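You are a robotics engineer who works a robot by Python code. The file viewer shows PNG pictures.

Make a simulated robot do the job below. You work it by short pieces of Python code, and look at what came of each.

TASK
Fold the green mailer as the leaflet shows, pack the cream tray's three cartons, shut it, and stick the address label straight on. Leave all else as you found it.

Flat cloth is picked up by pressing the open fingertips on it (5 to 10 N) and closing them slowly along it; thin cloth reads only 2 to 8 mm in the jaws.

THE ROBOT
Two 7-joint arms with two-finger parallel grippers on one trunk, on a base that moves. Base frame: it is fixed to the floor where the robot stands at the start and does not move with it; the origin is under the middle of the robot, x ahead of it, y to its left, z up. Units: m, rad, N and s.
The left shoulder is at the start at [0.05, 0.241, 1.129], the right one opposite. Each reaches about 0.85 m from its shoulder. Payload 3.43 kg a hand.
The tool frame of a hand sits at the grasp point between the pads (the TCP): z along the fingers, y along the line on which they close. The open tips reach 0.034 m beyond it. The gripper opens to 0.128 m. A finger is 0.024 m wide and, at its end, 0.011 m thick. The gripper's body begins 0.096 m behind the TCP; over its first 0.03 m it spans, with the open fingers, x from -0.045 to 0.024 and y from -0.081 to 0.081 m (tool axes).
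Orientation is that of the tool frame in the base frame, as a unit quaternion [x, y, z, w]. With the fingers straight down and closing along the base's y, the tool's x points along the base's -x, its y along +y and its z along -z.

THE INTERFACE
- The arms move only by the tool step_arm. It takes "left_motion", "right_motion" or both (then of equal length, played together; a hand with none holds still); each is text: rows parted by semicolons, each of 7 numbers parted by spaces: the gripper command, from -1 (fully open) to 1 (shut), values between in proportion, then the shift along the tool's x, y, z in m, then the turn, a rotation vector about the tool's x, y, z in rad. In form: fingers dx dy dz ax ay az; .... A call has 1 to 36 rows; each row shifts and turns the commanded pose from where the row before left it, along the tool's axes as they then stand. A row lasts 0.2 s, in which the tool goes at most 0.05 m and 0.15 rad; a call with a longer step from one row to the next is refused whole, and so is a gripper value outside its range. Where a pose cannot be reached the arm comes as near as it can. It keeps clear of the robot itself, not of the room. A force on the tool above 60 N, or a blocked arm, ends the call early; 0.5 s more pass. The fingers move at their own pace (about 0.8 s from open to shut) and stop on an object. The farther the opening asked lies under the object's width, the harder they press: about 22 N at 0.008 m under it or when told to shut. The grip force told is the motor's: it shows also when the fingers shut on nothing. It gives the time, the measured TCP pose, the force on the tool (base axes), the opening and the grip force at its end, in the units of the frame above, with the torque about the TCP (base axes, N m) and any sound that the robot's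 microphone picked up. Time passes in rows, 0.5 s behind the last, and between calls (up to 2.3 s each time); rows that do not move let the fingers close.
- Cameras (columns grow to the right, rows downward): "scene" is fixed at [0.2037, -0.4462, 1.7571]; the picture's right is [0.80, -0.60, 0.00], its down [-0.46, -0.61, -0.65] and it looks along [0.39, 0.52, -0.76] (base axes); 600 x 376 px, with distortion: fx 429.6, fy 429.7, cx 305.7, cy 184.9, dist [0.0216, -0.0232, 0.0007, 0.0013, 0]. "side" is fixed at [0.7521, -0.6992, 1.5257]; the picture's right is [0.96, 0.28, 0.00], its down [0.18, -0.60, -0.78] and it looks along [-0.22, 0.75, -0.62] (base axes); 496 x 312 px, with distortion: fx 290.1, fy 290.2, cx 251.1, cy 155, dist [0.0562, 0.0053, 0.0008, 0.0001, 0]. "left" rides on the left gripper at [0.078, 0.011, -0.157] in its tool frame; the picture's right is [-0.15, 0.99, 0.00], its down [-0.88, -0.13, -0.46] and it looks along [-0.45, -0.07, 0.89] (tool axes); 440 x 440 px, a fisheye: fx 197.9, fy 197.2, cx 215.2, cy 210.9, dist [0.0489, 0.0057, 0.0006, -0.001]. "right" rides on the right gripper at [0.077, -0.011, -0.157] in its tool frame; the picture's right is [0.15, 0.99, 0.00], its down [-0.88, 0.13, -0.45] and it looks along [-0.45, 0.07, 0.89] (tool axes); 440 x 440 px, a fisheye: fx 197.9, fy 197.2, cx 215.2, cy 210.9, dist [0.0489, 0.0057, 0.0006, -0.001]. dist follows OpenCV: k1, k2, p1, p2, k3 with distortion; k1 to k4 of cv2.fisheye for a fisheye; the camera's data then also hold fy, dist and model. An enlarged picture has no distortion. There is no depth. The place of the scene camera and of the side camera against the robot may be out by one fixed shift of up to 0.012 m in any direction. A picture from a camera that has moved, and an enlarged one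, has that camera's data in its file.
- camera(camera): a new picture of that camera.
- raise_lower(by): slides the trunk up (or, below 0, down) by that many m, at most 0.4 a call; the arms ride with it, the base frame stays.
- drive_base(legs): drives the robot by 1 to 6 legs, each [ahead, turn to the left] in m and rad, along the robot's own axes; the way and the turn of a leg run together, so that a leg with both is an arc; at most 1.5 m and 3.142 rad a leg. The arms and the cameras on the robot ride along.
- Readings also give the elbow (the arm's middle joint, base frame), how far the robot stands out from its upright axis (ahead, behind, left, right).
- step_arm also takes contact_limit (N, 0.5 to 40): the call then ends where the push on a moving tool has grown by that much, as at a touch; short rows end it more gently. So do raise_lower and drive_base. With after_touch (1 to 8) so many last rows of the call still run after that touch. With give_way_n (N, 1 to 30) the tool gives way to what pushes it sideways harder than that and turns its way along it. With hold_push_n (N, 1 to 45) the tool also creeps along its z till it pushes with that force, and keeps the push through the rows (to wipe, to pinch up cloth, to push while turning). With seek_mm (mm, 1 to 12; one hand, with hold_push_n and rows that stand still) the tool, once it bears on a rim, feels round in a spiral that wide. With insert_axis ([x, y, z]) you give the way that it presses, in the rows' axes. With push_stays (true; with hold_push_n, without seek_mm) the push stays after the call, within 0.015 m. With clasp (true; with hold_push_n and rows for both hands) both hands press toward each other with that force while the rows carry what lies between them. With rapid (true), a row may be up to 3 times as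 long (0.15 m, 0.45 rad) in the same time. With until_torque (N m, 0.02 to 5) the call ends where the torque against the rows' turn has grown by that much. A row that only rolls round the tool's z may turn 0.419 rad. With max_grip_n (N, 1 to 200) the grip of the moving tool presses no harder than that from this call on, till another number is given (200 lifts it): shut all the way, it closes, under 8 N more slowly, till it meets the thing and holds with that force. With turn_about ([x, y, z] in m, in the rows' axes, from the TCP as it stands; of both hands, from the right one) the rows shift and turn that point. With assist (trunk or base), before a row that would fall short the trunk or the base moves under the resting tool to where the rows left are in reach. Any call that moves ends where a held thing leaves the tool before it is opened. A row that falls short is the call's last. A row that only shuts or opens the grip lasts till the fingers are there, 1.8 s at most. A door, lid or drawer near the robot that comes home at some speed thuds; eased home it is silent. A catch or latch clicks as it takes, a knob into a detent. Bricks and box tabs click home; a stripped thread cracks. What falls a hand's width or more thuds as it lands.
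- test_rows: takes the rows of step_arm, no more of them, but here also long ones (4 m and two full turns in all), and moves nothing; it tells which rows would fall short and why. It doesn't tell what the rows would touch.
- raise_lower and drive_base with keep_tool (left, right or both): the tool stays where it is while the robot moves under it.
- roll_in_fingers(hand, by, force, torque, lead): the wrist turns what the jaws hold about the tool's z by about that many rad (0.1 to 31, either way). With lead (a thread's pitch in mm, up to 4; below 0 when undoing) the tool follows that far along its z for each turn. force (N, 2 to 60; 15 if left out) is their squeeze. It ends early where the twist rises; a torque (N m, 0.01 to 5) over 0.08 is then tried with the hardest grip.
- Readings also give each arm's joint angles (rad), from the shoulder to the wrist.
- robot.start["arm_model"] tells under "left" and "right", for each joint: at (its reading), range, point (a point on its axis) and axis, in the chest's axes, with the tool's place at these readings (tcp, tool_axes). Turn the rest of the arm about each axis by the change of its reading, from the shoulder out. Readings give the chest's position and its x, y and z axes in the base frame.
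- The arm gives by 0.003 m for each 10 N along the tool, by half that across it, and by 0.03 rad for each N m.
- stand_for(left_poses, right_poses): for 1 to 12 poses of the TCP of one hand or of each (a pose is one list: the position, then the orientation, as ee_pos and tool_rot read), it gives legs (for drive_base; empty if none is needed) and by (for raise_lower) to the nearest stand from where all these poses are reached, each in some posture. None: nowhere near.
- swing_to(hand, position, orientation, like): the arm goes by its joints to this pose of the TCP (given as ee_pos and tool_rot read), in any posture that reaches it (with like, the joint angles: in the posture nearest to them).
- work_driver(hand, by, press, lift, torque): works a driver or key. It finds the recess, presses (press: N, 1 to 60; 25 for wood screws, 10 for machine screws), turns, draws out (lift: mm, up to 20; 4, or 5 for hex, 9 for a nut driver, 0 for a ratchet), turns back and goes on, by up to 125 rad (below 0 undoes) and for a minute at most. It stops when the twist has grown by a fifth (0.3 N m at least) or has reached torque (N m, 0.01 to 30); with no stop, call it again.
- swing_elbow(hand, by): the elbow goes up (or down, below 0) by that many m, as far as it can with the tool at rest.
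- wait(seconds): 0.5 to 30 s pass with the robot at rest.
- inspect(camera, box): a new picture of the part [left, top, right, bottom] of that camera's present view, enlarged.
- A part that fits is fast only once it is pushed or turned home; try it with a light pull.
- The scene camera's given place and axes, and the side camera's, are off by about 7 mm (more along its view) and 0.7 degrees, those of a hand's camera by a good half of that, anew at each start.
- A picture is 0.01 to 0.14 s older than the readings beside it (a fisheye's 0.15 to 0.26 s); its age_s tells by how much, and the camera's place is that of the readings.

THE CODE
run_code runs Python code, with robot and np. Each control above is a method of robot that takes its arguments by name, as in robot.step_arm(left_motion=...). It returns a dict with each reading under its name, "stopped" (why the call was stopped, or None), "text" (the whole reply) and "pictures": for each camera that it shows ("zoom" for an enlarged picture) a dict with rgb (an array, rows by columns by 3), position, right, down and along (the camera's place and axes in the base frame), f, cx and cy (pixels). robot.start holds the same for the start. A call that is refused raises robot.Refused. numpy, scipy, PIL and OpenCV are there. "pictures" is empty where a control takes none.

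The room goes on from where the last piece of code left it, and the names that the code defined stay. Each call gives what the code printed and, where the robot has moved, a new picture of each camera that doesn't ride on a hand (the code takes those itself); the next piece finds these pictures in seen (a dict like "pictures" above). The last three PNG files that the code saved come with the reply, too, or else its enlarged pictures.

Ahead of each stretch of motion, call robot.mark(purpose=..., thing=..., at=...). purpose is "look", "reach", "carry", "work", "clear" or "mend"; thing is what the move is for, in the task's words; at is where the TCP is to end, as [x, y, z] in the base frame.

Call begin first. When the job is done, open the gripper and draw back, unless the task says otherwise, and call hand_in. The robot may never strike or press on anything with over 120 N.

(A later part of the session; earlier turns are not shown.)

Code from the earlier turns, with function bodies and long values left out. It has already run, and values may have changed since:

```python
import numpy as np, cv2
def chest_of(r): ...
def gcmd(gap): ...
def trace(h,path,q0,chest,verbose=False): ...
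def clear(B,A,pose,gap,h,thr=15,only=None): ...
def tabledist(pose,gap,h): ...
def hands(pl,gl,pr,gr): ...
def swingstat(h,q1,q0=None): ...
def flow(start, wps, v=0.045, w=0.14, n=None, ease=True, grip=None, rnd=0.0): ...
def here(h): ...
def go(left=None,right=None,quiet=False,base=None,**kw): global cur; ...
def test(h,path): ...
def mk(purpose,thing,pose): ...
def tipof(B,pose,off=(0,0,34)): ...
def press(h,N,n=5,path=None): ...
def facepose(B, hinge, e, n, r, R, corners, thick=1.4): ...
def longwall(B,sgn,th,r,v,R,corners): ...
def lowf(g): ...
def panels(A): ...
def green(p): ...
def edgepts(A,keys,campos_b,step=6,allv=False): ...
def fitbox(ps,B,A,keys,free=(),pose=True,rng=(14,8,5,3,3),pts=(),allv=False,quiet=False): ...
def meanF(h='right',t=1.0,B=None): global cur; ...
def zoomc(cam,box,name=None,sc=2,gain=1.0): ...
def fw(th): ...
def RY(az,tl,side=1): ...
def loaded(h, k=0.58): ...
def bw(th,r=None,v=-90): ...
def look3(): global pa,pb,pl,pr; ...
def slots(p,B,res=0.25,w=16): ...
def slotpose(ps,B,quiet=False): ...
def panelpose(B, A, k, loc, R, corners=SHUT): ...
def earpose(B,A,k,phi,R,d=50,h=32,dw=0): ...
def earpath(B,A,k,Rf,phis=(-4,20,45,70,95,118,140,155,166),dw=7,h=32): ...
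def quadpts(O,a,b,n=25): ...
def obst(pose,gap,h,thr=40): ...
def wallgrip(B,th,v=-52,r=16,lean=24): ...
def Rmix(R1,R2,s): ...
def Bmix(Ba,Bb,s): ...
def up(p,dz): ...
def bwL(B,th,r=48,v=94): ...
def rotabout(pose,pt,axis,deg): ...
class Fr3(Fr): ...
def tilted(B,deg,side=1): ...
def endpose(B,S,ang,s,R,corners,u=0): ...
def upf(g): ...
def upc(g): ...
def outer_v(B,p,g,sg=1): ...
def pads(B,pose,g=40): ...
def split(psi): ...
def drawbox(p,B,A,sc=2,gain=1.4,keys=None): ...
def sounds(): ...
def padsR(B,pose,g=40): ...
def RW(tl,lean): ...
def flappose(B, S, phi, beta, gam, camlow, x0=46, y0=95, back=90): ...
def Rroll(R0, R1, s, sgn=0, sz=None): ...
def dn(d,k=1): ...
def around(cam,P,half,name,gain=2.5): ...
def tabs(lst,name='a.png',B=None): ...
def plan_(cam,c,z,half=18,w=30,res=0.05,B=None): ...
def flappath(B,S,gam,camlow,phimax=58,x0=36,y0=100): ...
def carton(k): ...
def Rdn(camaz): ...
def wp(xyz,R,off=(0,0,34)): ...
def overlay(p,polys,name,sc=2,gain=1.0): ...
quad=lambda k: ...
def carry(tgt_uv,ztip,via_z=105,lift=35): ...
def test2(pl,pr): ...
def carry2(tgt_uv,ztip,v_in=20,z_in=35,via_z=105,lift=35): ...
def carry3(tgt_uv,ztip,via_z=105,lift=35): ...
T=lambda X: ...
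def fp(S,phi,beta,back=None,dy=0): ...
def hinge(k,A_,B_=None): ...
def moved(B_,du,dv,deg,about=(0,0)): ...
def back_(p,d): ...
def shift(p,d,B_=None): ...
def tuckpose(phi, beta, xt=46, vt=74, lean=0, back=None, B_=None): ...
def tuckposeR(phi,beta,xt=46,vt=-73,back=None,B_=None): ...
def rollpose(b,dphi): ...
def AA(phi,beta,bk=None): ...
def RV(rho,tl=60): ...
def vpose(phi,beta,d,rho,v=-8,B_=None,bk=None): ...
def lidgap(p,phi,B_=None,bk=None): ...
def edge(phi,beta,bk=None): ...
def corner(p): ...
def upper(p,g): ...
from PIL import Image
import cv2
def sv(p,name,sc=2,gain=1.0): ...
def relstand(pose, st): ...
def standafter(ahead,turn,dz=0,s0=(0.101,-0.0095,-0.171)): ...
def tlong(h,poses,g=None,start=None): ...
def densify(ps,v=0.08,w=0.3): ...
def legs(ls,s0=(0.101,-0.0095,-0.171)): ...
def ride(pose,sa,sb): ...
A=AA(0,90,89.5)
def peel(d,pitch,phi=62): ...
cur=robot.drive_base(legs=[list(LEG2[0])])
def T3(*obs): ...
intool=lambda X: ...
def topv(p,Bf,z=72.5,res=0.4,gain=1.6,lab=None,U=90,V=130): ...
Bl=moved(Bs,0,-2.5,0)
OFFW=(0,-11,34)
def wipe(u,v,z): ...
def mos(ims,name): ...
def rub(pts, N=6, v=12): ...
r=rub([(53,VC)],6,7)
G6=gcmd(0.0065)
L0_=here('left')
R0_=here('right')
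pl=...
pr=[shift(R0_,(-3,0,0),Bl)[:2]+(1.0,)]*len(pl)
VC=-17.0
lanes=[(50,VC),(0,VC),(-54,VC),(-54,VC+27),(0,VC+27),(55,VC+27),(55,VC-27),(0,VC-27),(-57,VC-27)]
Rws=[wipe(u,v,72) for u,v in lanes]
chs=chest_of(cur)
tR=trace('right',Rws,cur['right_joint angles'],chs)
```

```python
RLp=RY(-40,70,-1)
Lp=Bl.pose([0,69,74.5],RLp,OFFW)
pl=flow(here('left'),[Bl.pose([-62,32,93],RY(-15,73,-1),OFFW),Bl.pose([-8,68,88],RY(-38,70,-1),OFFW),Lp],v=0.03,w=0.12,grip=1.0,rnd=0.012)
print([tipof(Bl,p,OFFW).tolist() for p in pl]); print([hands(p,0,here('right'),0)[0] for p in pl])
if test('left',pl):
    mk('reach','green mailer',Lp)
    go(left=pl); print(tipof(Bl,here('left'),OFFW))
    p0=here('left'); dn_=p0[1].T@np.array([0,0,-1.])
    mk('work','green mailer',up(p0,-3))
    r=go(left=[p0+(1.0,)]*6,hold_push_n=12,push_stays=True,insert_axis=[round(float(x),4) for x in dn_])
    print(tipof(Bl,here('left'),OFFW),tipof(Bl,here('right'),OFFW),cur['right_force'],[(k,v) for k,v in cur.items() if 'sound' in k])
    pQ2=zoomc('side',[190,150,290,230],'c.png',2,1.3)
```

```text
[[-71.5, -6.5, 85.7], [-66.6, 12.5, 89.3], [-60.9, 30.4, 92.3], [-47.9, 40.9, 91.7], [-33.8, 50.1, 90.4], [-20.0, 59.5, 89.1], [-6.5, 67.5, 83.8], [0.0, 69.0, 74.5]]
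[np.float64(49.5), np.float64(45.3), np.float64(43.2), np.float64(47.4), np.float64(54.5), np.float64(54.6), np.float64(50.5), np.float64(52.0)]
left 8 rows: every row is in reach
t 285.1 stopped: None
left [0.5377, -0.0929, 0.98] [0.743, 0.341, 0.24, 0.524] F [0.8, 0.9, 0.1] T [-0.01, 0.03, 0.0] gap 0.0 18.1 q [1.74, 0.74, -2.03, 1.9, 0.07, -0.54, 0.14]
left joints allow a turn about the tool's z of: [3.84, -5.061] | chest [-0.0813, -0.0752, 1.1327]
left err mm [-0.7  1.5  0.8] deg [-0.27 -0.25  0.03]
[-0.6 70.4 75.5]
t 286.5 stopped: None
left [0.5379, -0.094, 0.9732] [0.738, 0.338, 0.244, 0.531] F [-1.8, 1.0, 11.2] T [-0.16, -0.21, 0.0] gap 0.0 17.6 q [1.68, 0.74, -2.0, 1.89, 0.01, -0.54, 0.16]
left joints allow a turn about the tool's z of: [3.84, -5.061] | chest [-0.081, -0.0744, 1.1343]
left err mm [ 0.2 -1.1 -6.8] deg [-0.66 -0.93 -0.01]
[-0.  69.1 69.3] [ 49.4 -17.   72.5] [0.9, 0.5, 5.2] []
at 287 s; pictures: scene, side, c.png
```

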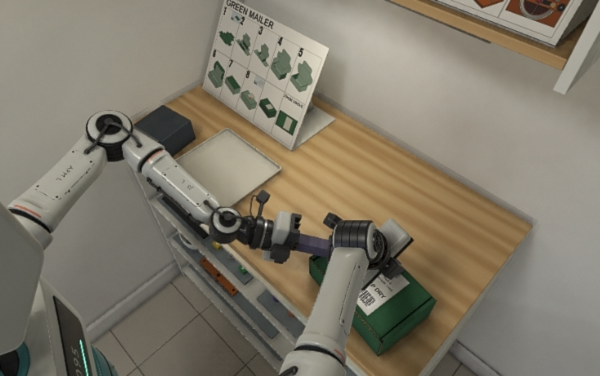

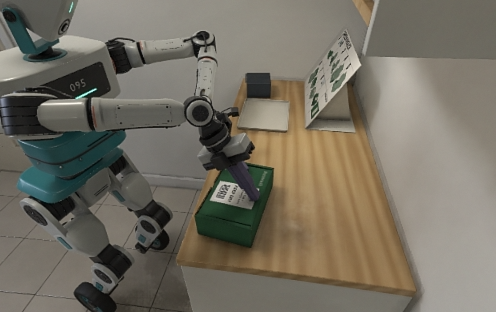

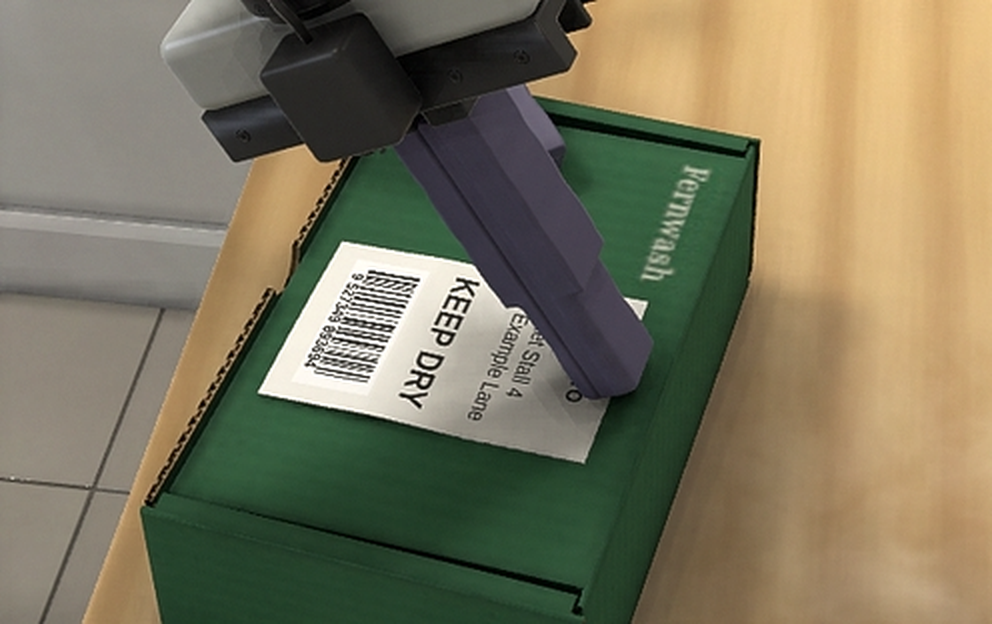

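```python
pQ0=pQ2
r=rub([(33,VC)],6,7); print(cur['left_force'])
pQ2=zoomc('side',[190,150,290,230],'c.png',2,1.3)
```

```text
t 287.6 stopped: None
right [0.586, -0.1994, 0.9879] [0.687, 0.677, 0.186, 0.187] F [4.2, 0.0, 2.9] T [0.01, -0.16, -0.02] gap 0.0 17.3 q [1.94, 0.08, -2.07, 1.03, -1.4, 1.0, -0.74]
right joints allow a turn about the tool's z of: [3.84, -2.269] | chest [-0.0807, -0.0744, 1.1342]
right err mm [ 2.  -0.2 -1.7] deg [ 0.05 -0.41  0.1 ]
3 rows; edge at [ 35.3 -17.2  70.3] []
[-3.0, 0.8, 11.0]
at 288 s; pictures: scene, side, c.png
```

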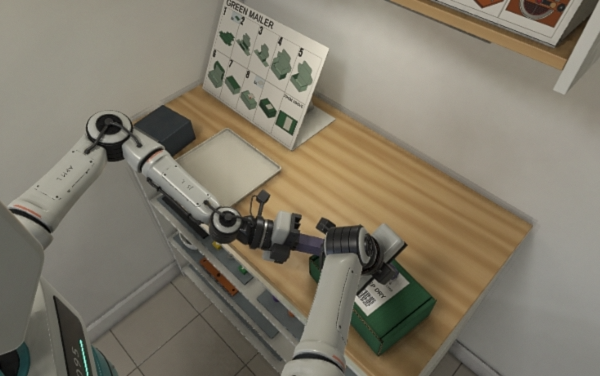

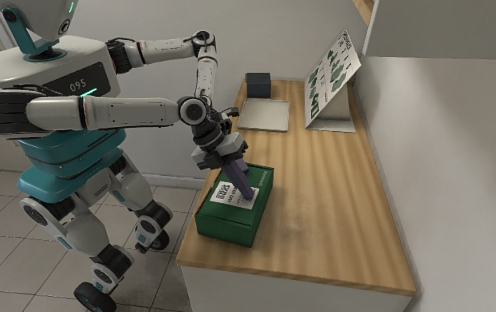

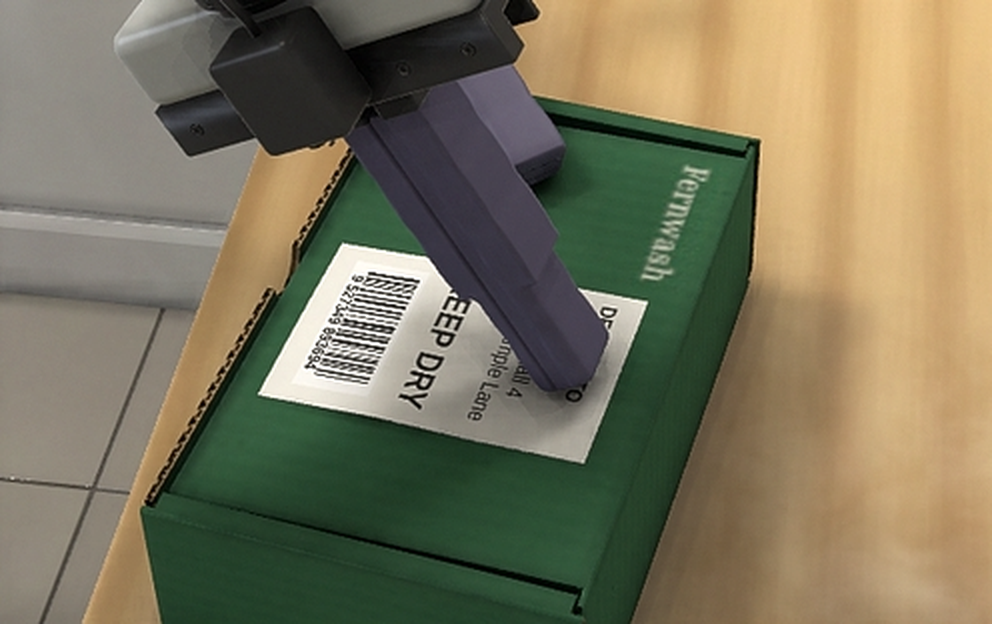

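```python
r=rub([(-53,VC),(-54,VC+28.5),(59,VC+27)],6.5,10); print(cur['left_force'])
pQ2=zoomc('side',[190,150,290,230],'c.png',2,1.3)
pH=zoomc('left',[130,130,330,330],'b.png',2,1.3)
```

```text
t 292.9 stopped: None
right [0.6049, -0.1732, 0.9897] [0.687, 0.68, 0.181, 0.181] F [-5.3, 0.1, 5.5] T [0.02, 0.21, 0.0] gap 0.0 17.1 q [1.86, -0.06, -2.0, 0.78, -1.38, 1.07, -0.85]
right joints allow a turn about the tool's z of: [3.84, -2.094] | chest [-0.081, -0.0745, 1.1342]
right err mm [-5.2 -0.7  1.1] deg [0.02 0.92 0.26]
24 rows; edge at [53.2  9.3 72. ] []
[6.8, -1.0, 12.5]
at 293 s; pictures: scene, side, c.png, b.png
```

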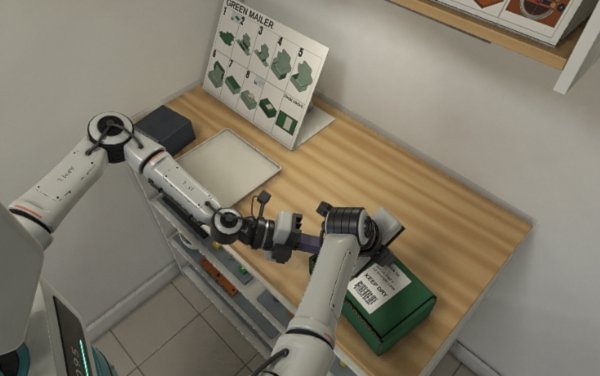

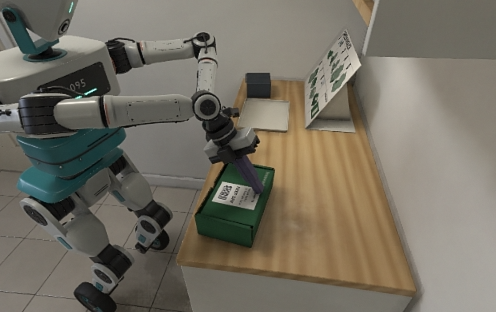

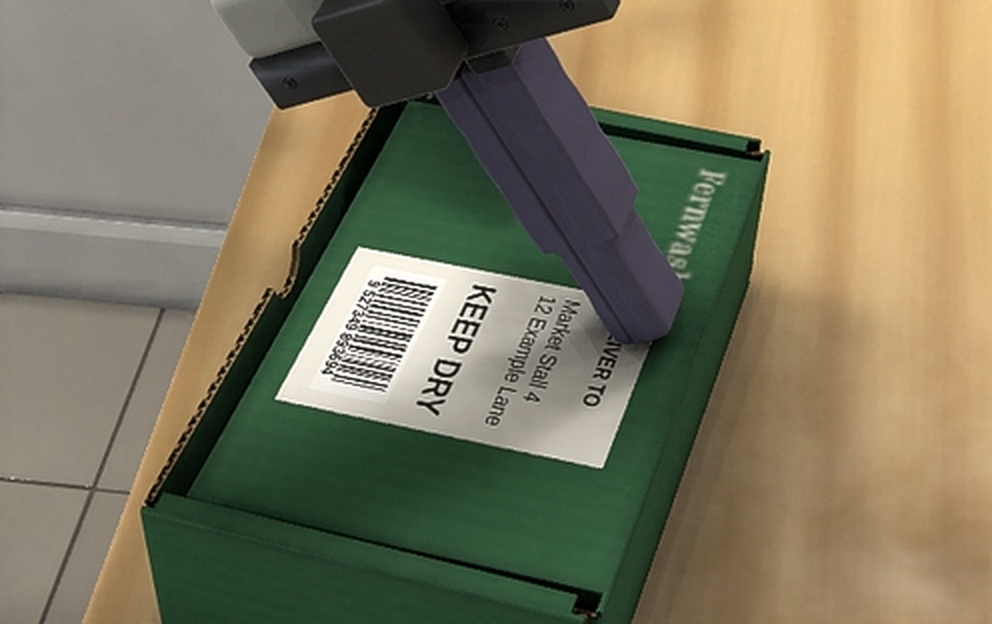

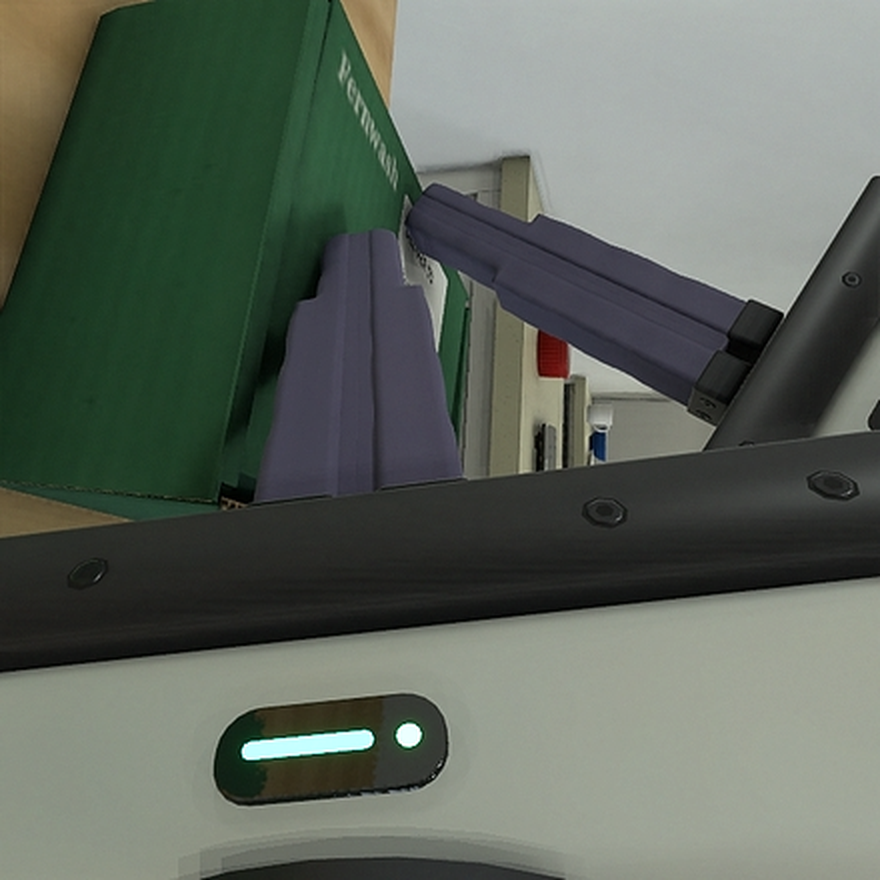

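```python
r=rub([(48.7,-45),(-62,-44)],6.5,10); print(cur['left_force'],tipof(Bl,here('left'),OFFW))
pQ2=zoomc('side',[190,150,290,230],'c.png',2,1.3)
pH=zoomc('left',[130,130,330,330],'b.png',2,1.3)
```

```text
t 297.0 stopped: None
right [0.4951, -0.2245, 0.9857] [0.686, 0.678, 0.187, 0.189] F [3.3, -0.8, 4.5] T [-0.04, -0.18, 0.02] gap 0.0 17.5 q [2.07, 0.33, -2.08, 1.6, -1.59, 0.98, -0.42]
right joints allow a turn about the tool's z of: [3.316, -2.443] | chest [-0.081, -0.0743, 1.1342]
right err mm [ 6.1  0.5 -0.8] deg [-0.14 -1.16 -0.12]
18 rows; edge at [-55.2 -43.5  68.2] []
[-3.3, 2.2, 12.8] [-0.  68.6 67.6]
at 297 s; pictures: scene, side, c.png, b.png
```

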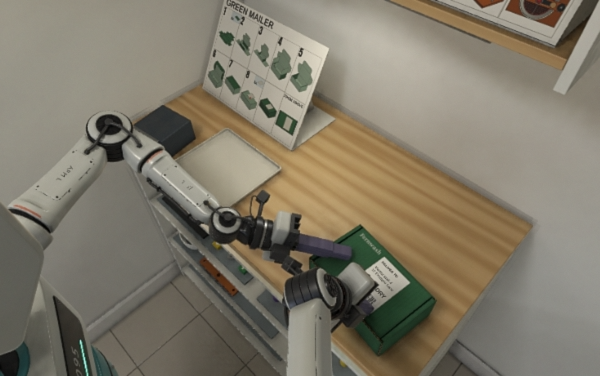

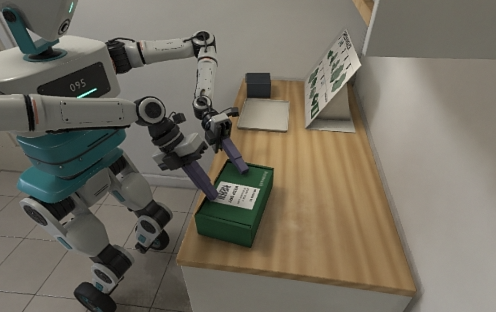

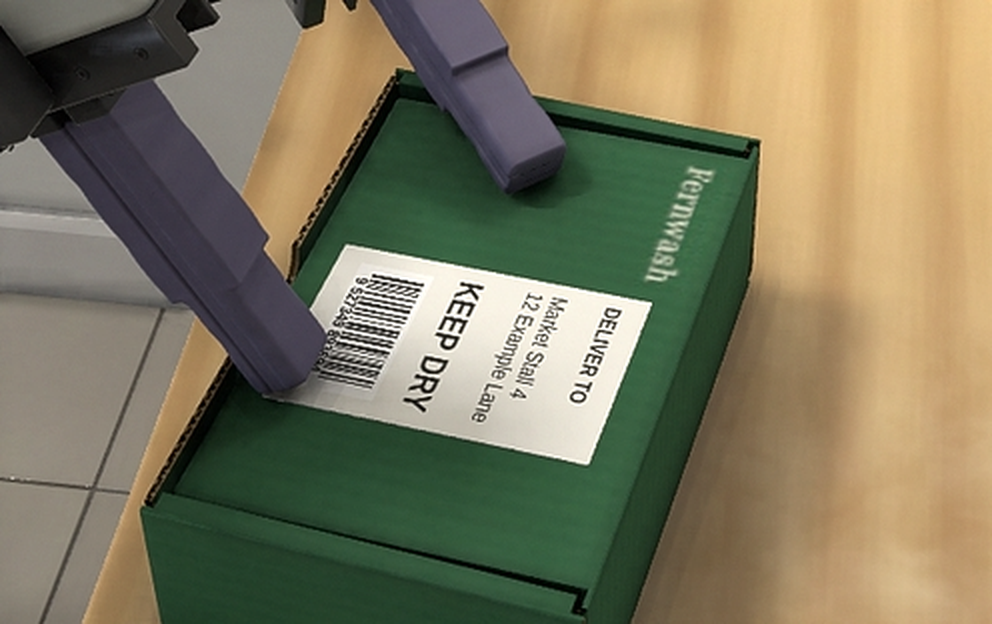

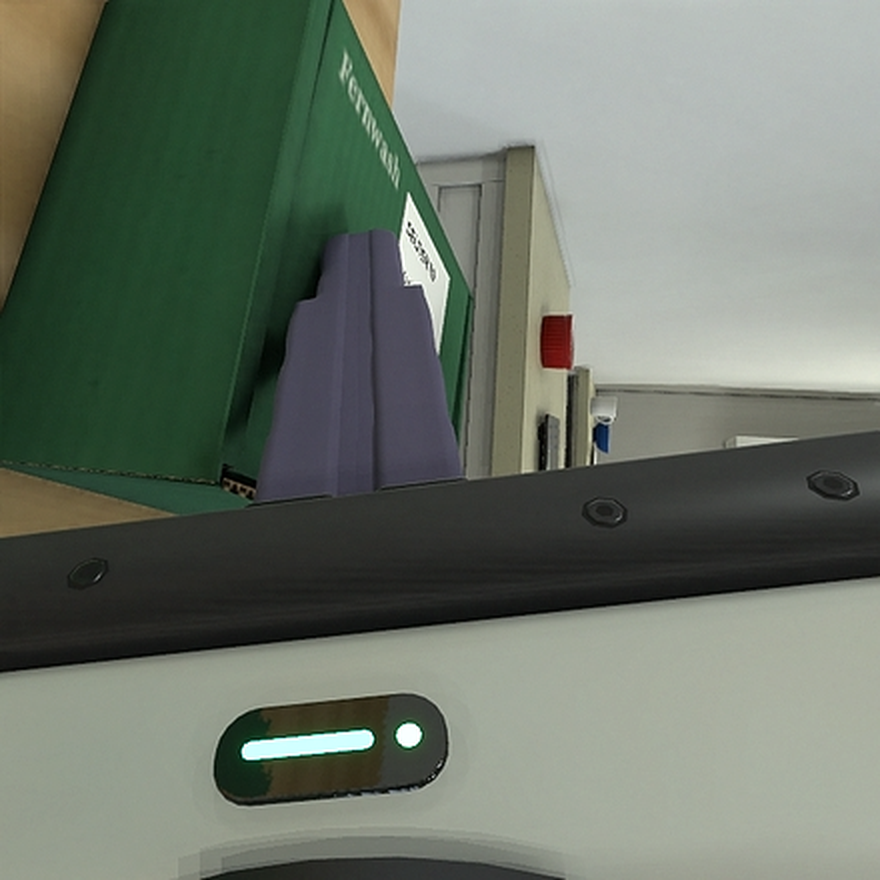

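```python
pQ3=zoomc('side',[208,175,268,215],'a.png',2,1.15)
pS3=zoomc('scene',[350,245,425,305],'b.png',2,1.15)
pH=zoomc('left',[200,160,260,230],'c.png',2,1.2)
```

```text
at 297 s; pictures: a.png, b.png, c.png
```

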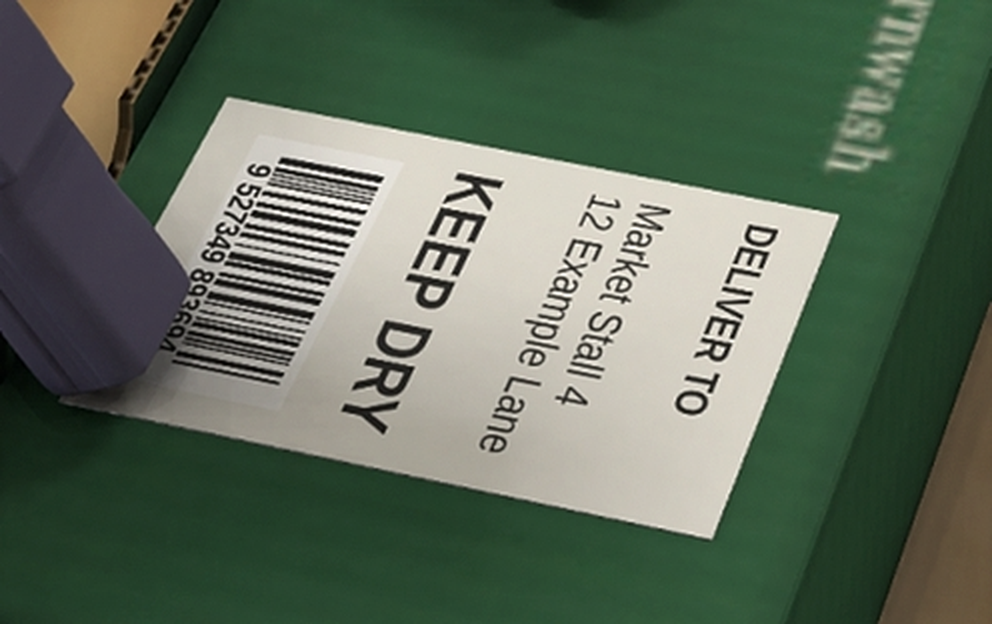

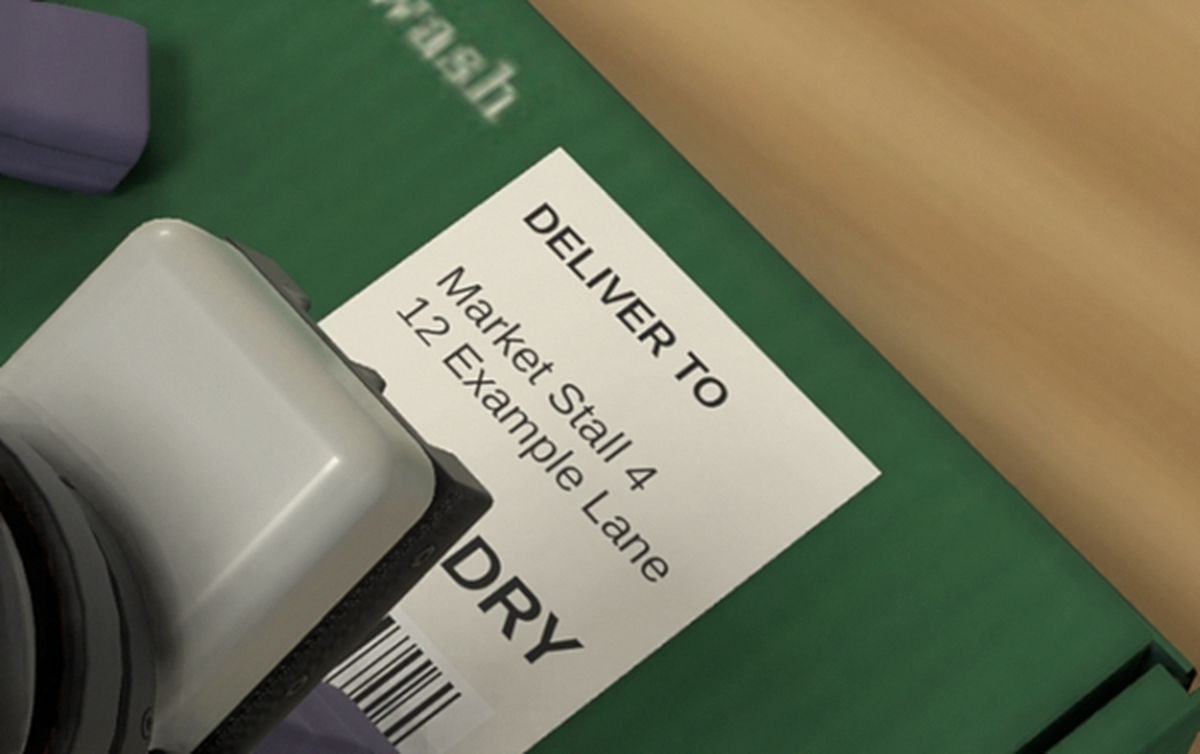

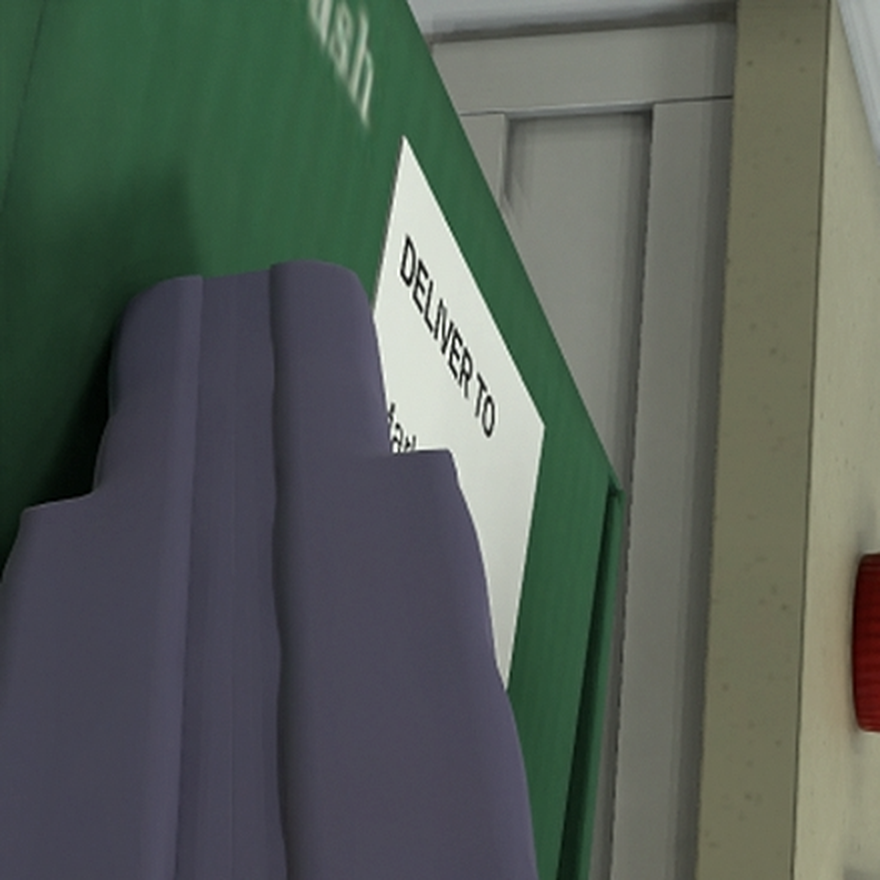

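```python
L0_=here('left'); R0_=here('right')
dl=[(0,0,6),(0,0,16),(-3,5,32),(-12,18,55),(-26,38,78),(-42,60,98),(-56,80,112),(-66,94,120),(-70,100,123),(-70,100,123)]
gl_=[1,1,1,0.7,0.3,-0.2,-0.7,-1,-1,-1]
dr=[(0,0,0),(0,0,0),(3,0,6),(4,0,18),(2,-6,38),(-6,-22,62),(-18,-45,86),(-30,-68,106),(-38,-84,118),(-41,-90,122)]
gr_=[1,1,1,1,0.8,0.3,-0.3,-0.9,-1,-1]
pl=[shift(L0_,d,Bl)[:2]+(float(g),) for d,g in zip(dl,gl_)]
pr=[shift(R0_,d,Bl)[:2]+(float(g),) for d,g in zip(dr,gr_)]
gap=lambda g:(1-g)*0.064
print([hands(a,gap(a[2]),b,gap(b[2]))[0] for a,b in zip(pl,pr)])
print([clear(Bl,A,a,gap(a[2]),'left',25,only=['lid','outL','front']) for a in pl[2:]])
print([clear(Bl,A,a,gap(a[2]),'right',25,only=['lid','outR','front']) for a in pr[3:]])
if test('left',pl) and test('right',pr):
    mk('clear','green mailer',pr[-1])
    go(left=pl,right=pr); print([(k,v) for k,v in cur.items() if 'sound' in k])
    pS=zoomc('scene',[300,215,445,360],'a.png',2,1.3); pQ=zoomc('side',[185,150,285,255],'b.png',2,1.3)
    pR_=zoomc('right',[100,0,400,300],'c.png',2,1.3)
```

```text
[np.float64(83.9), np.float64(79.1), np.float64(76.3), np.float64(80.0), np.float64(99.3), np.float64(133.1), np.float64(164.2), np.float64(196.4), np.float64(218.9), np.float64(226.6)]
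[{}, {}, {}, {}, {}, {}, {}, {}]
[{'front': (np.float64(24.0), 'tip-'), 'lid': (np.float64(13.6), 'tip-')}, {}, {}, {}, {}, {}, {}]
left 10 rows: every row is in reach
right 10 rows: every row is in reach
t 299.5 stopped: None
left [0.4706, 0.0045, 1.0868] [0.741, 0.343, 0.241, 0.524] F [-0.3, 0.6, -0.2] T [0.01, -0.02, 0.01] gap 0.1278 0.1 q [2.28, 1.13, -2.25, 2.25, 0.62, -0.45, -0.29]
right [0.4516, -0.315, 1.1054] [0.685, 0.68, 0.185, 0.184] F [-0.8, -0.4, -1.5] T [-0.03, 0.01, 0.01] gap 0.128 0.1 q [2.3, 0.62, -1.99, 1.68, -1.38, 1.2, -0.71]
left joints allow a turn about the tool's z of: [3.142, -3.84] | right joints allow a turn about the tool's z of: [3.84, -2.269] | chest [-0.0789, -0.0736, 1.1322]
left err mm [ 1.4 -2.  -7.7] deg [0.49 0.97 0.4 ]
right err mm [-1.3 -1.  -2.3] deg [0.17 0.57 0.3 ]
[]
at 299 s; pictures: scene, side, a.png, b.png, c.png
```

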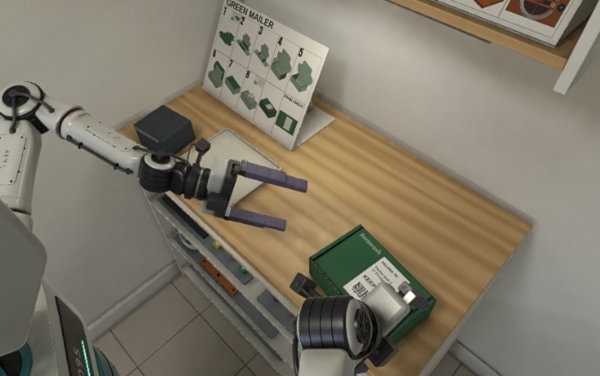

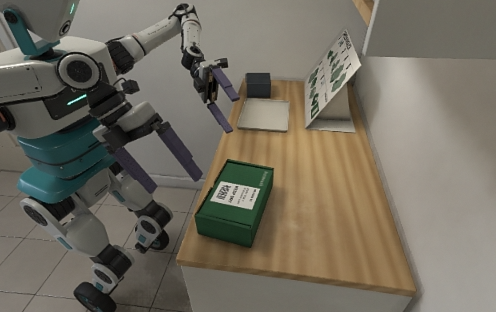

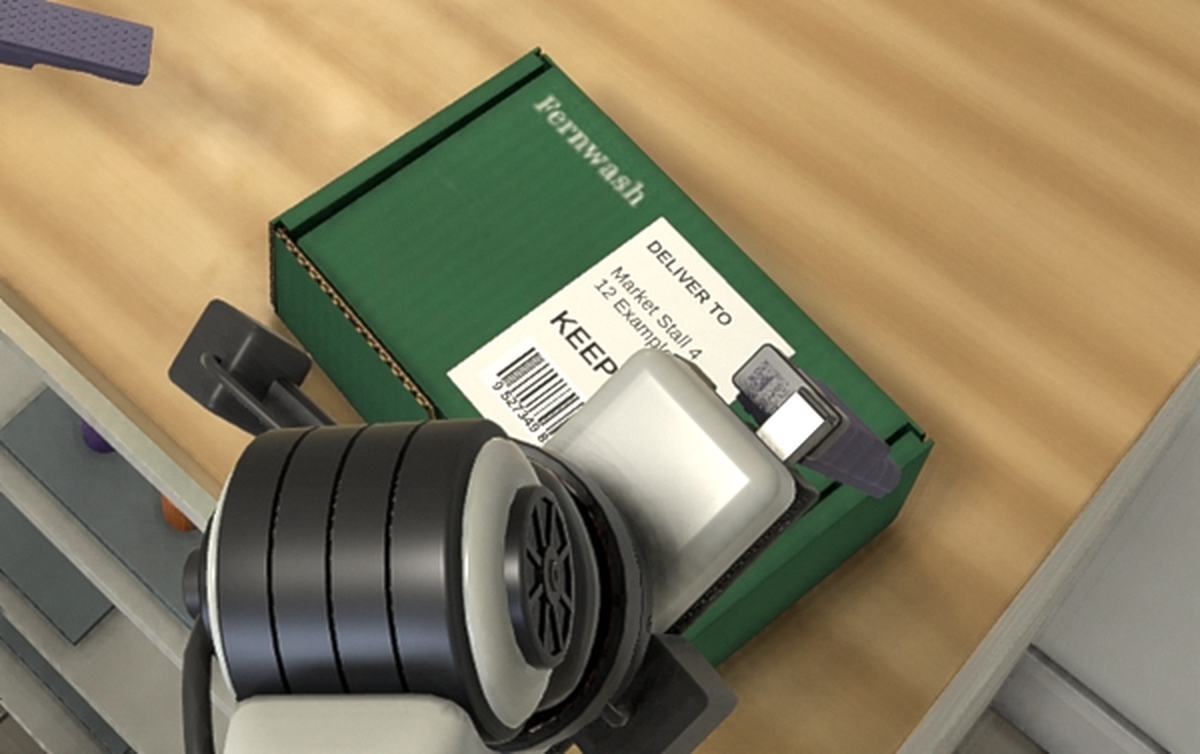

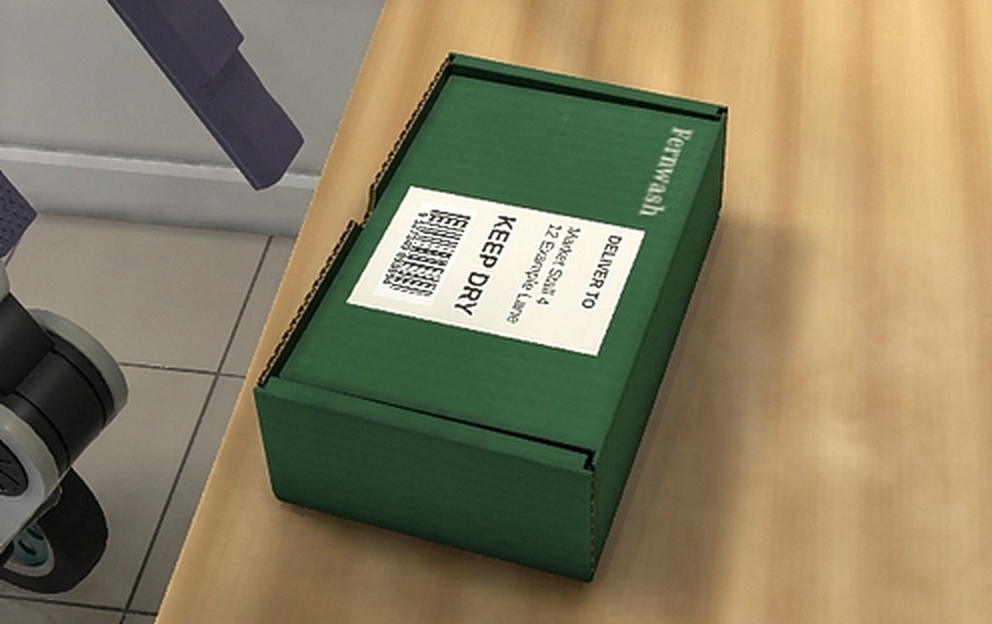

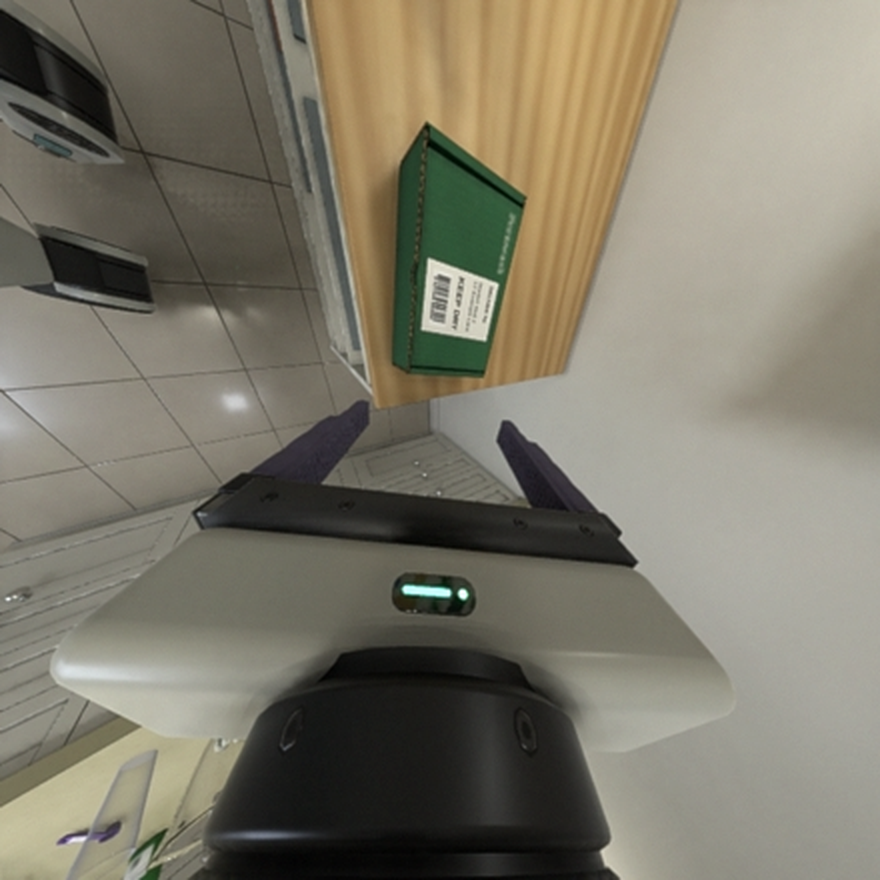

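```python
pR3=zoomc('right',[222,50,372,200],'c.png',2,1.2)
Bf=moved(Bl,1.3,1,0)
mos([topv(p,Bf,70,0.4,1.25,True) for p in (pQ,pR3)],'a.png')
s0=robot.start['pictures']['scene']['rgb']; s1=robot.camera(camera='scene')['pictures']['scene']['rgb']
t0=robot.start['pictures']['side']['rgb']; t1=robot.camera(camera='side')['pictures']['side']['rgb']
c=lambda im,b:cv2.resize(np.ascontiguousarray(im[b[1]:b[3],b[0]:b[2]]),(600,420),interpolation=cv2.INTER_CUBIC)
Image.fromarray(np.vstack([np.hstack([c(s0,(110,40,350,208)),c(s1,(110,40,350,208))]),np.hstack([c(t0,(200,25,380,151)),c(t1,(200,25,380,151))])])).save('b.png')
for nm,ob in [('FL',[(pQ,(645,231)),(pS,(662,217))]),('NL',[(pQ,(410,186)),(pS,(446,374))])]:
    X,e=T3(*ob); print(nm,Bf.b(X).round(1),e)
```

```text
FL [57.7 20.8 72.8] [0.0001, 0.0001]
NL [-56.4  20.4  69.2] [0.0001, 0.0001]
at 299 s; pictures: c.png, a.png, b.png
```

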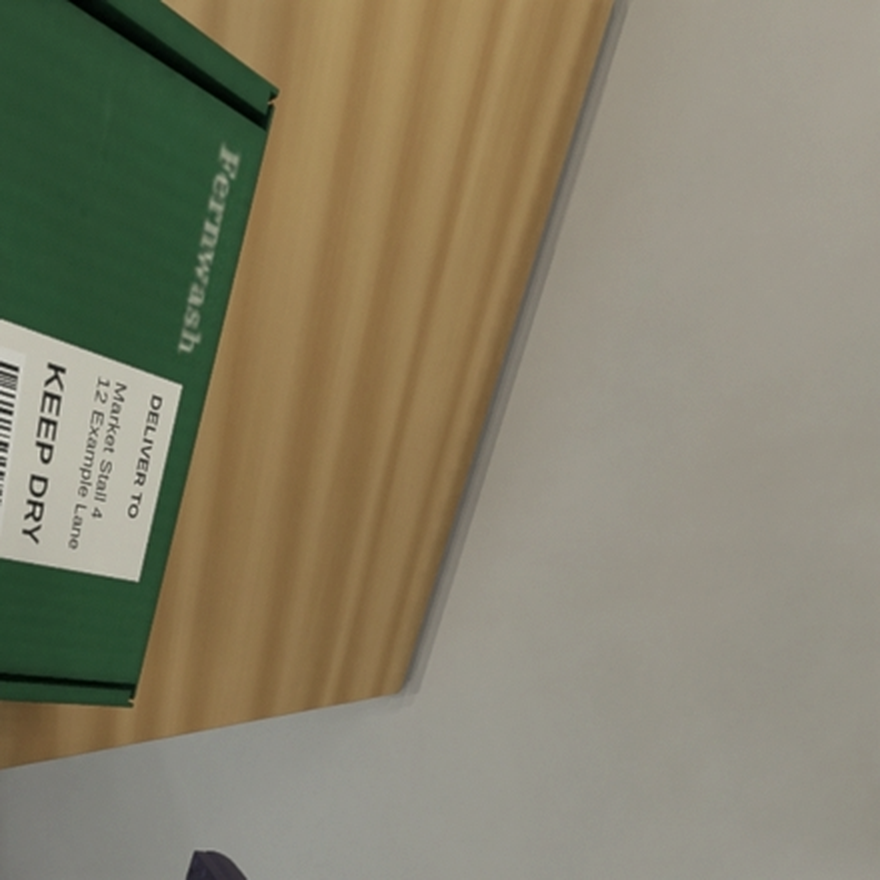

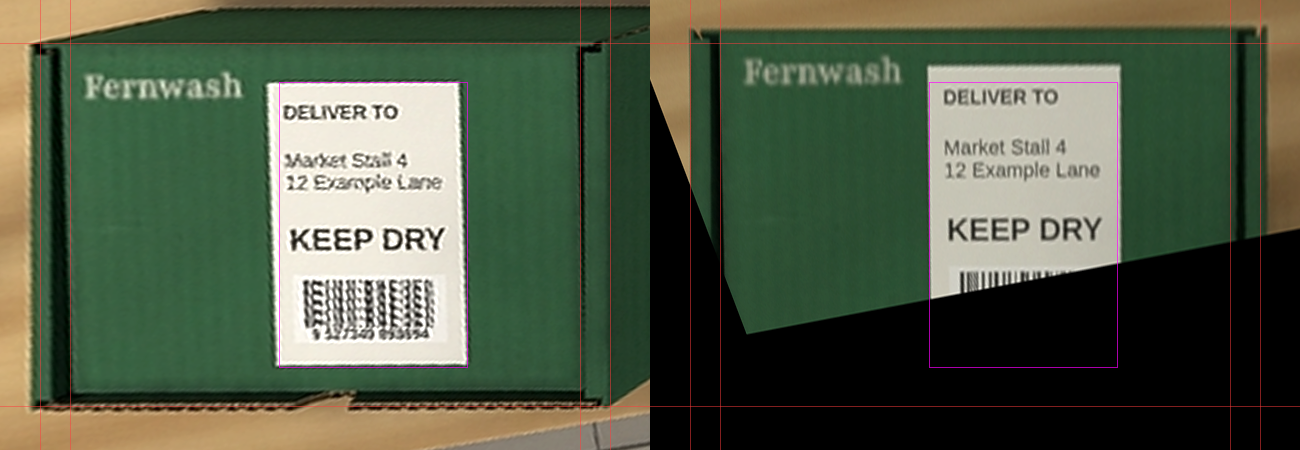

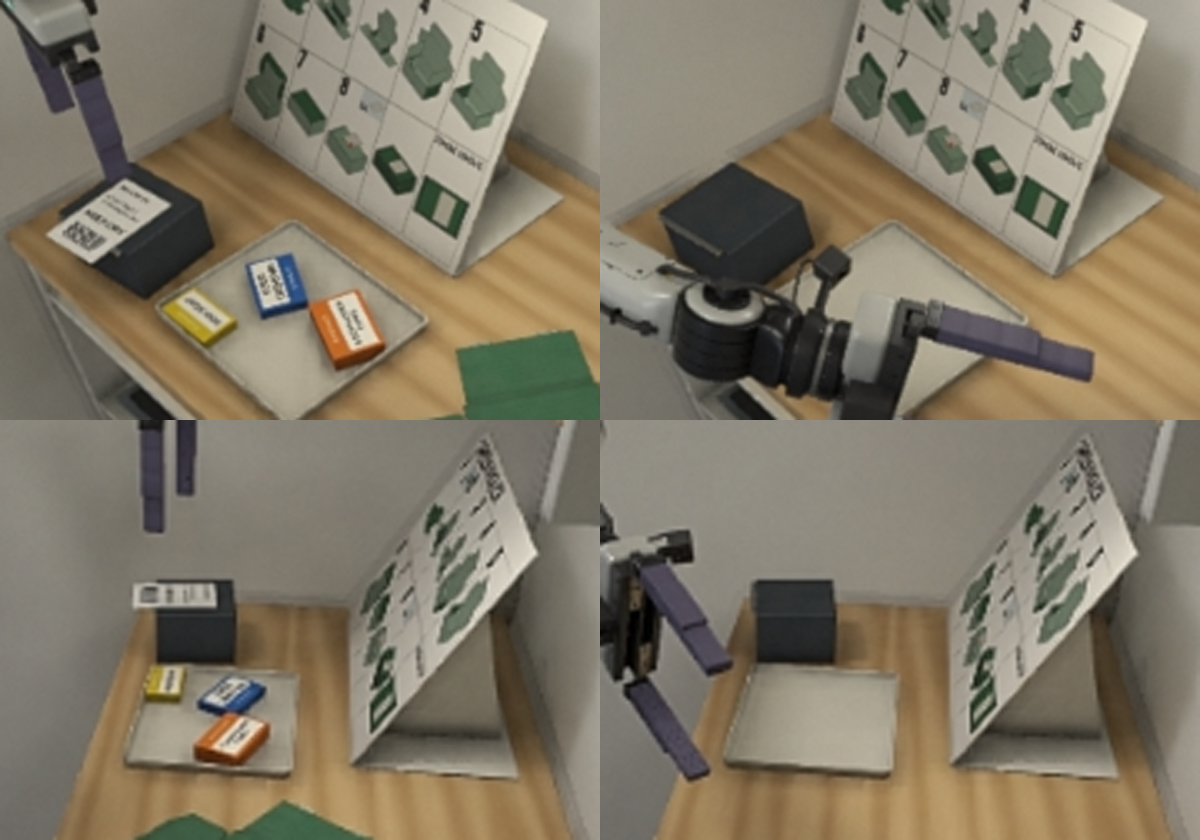

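Request:
hand_in()

```text
Handed in.
```

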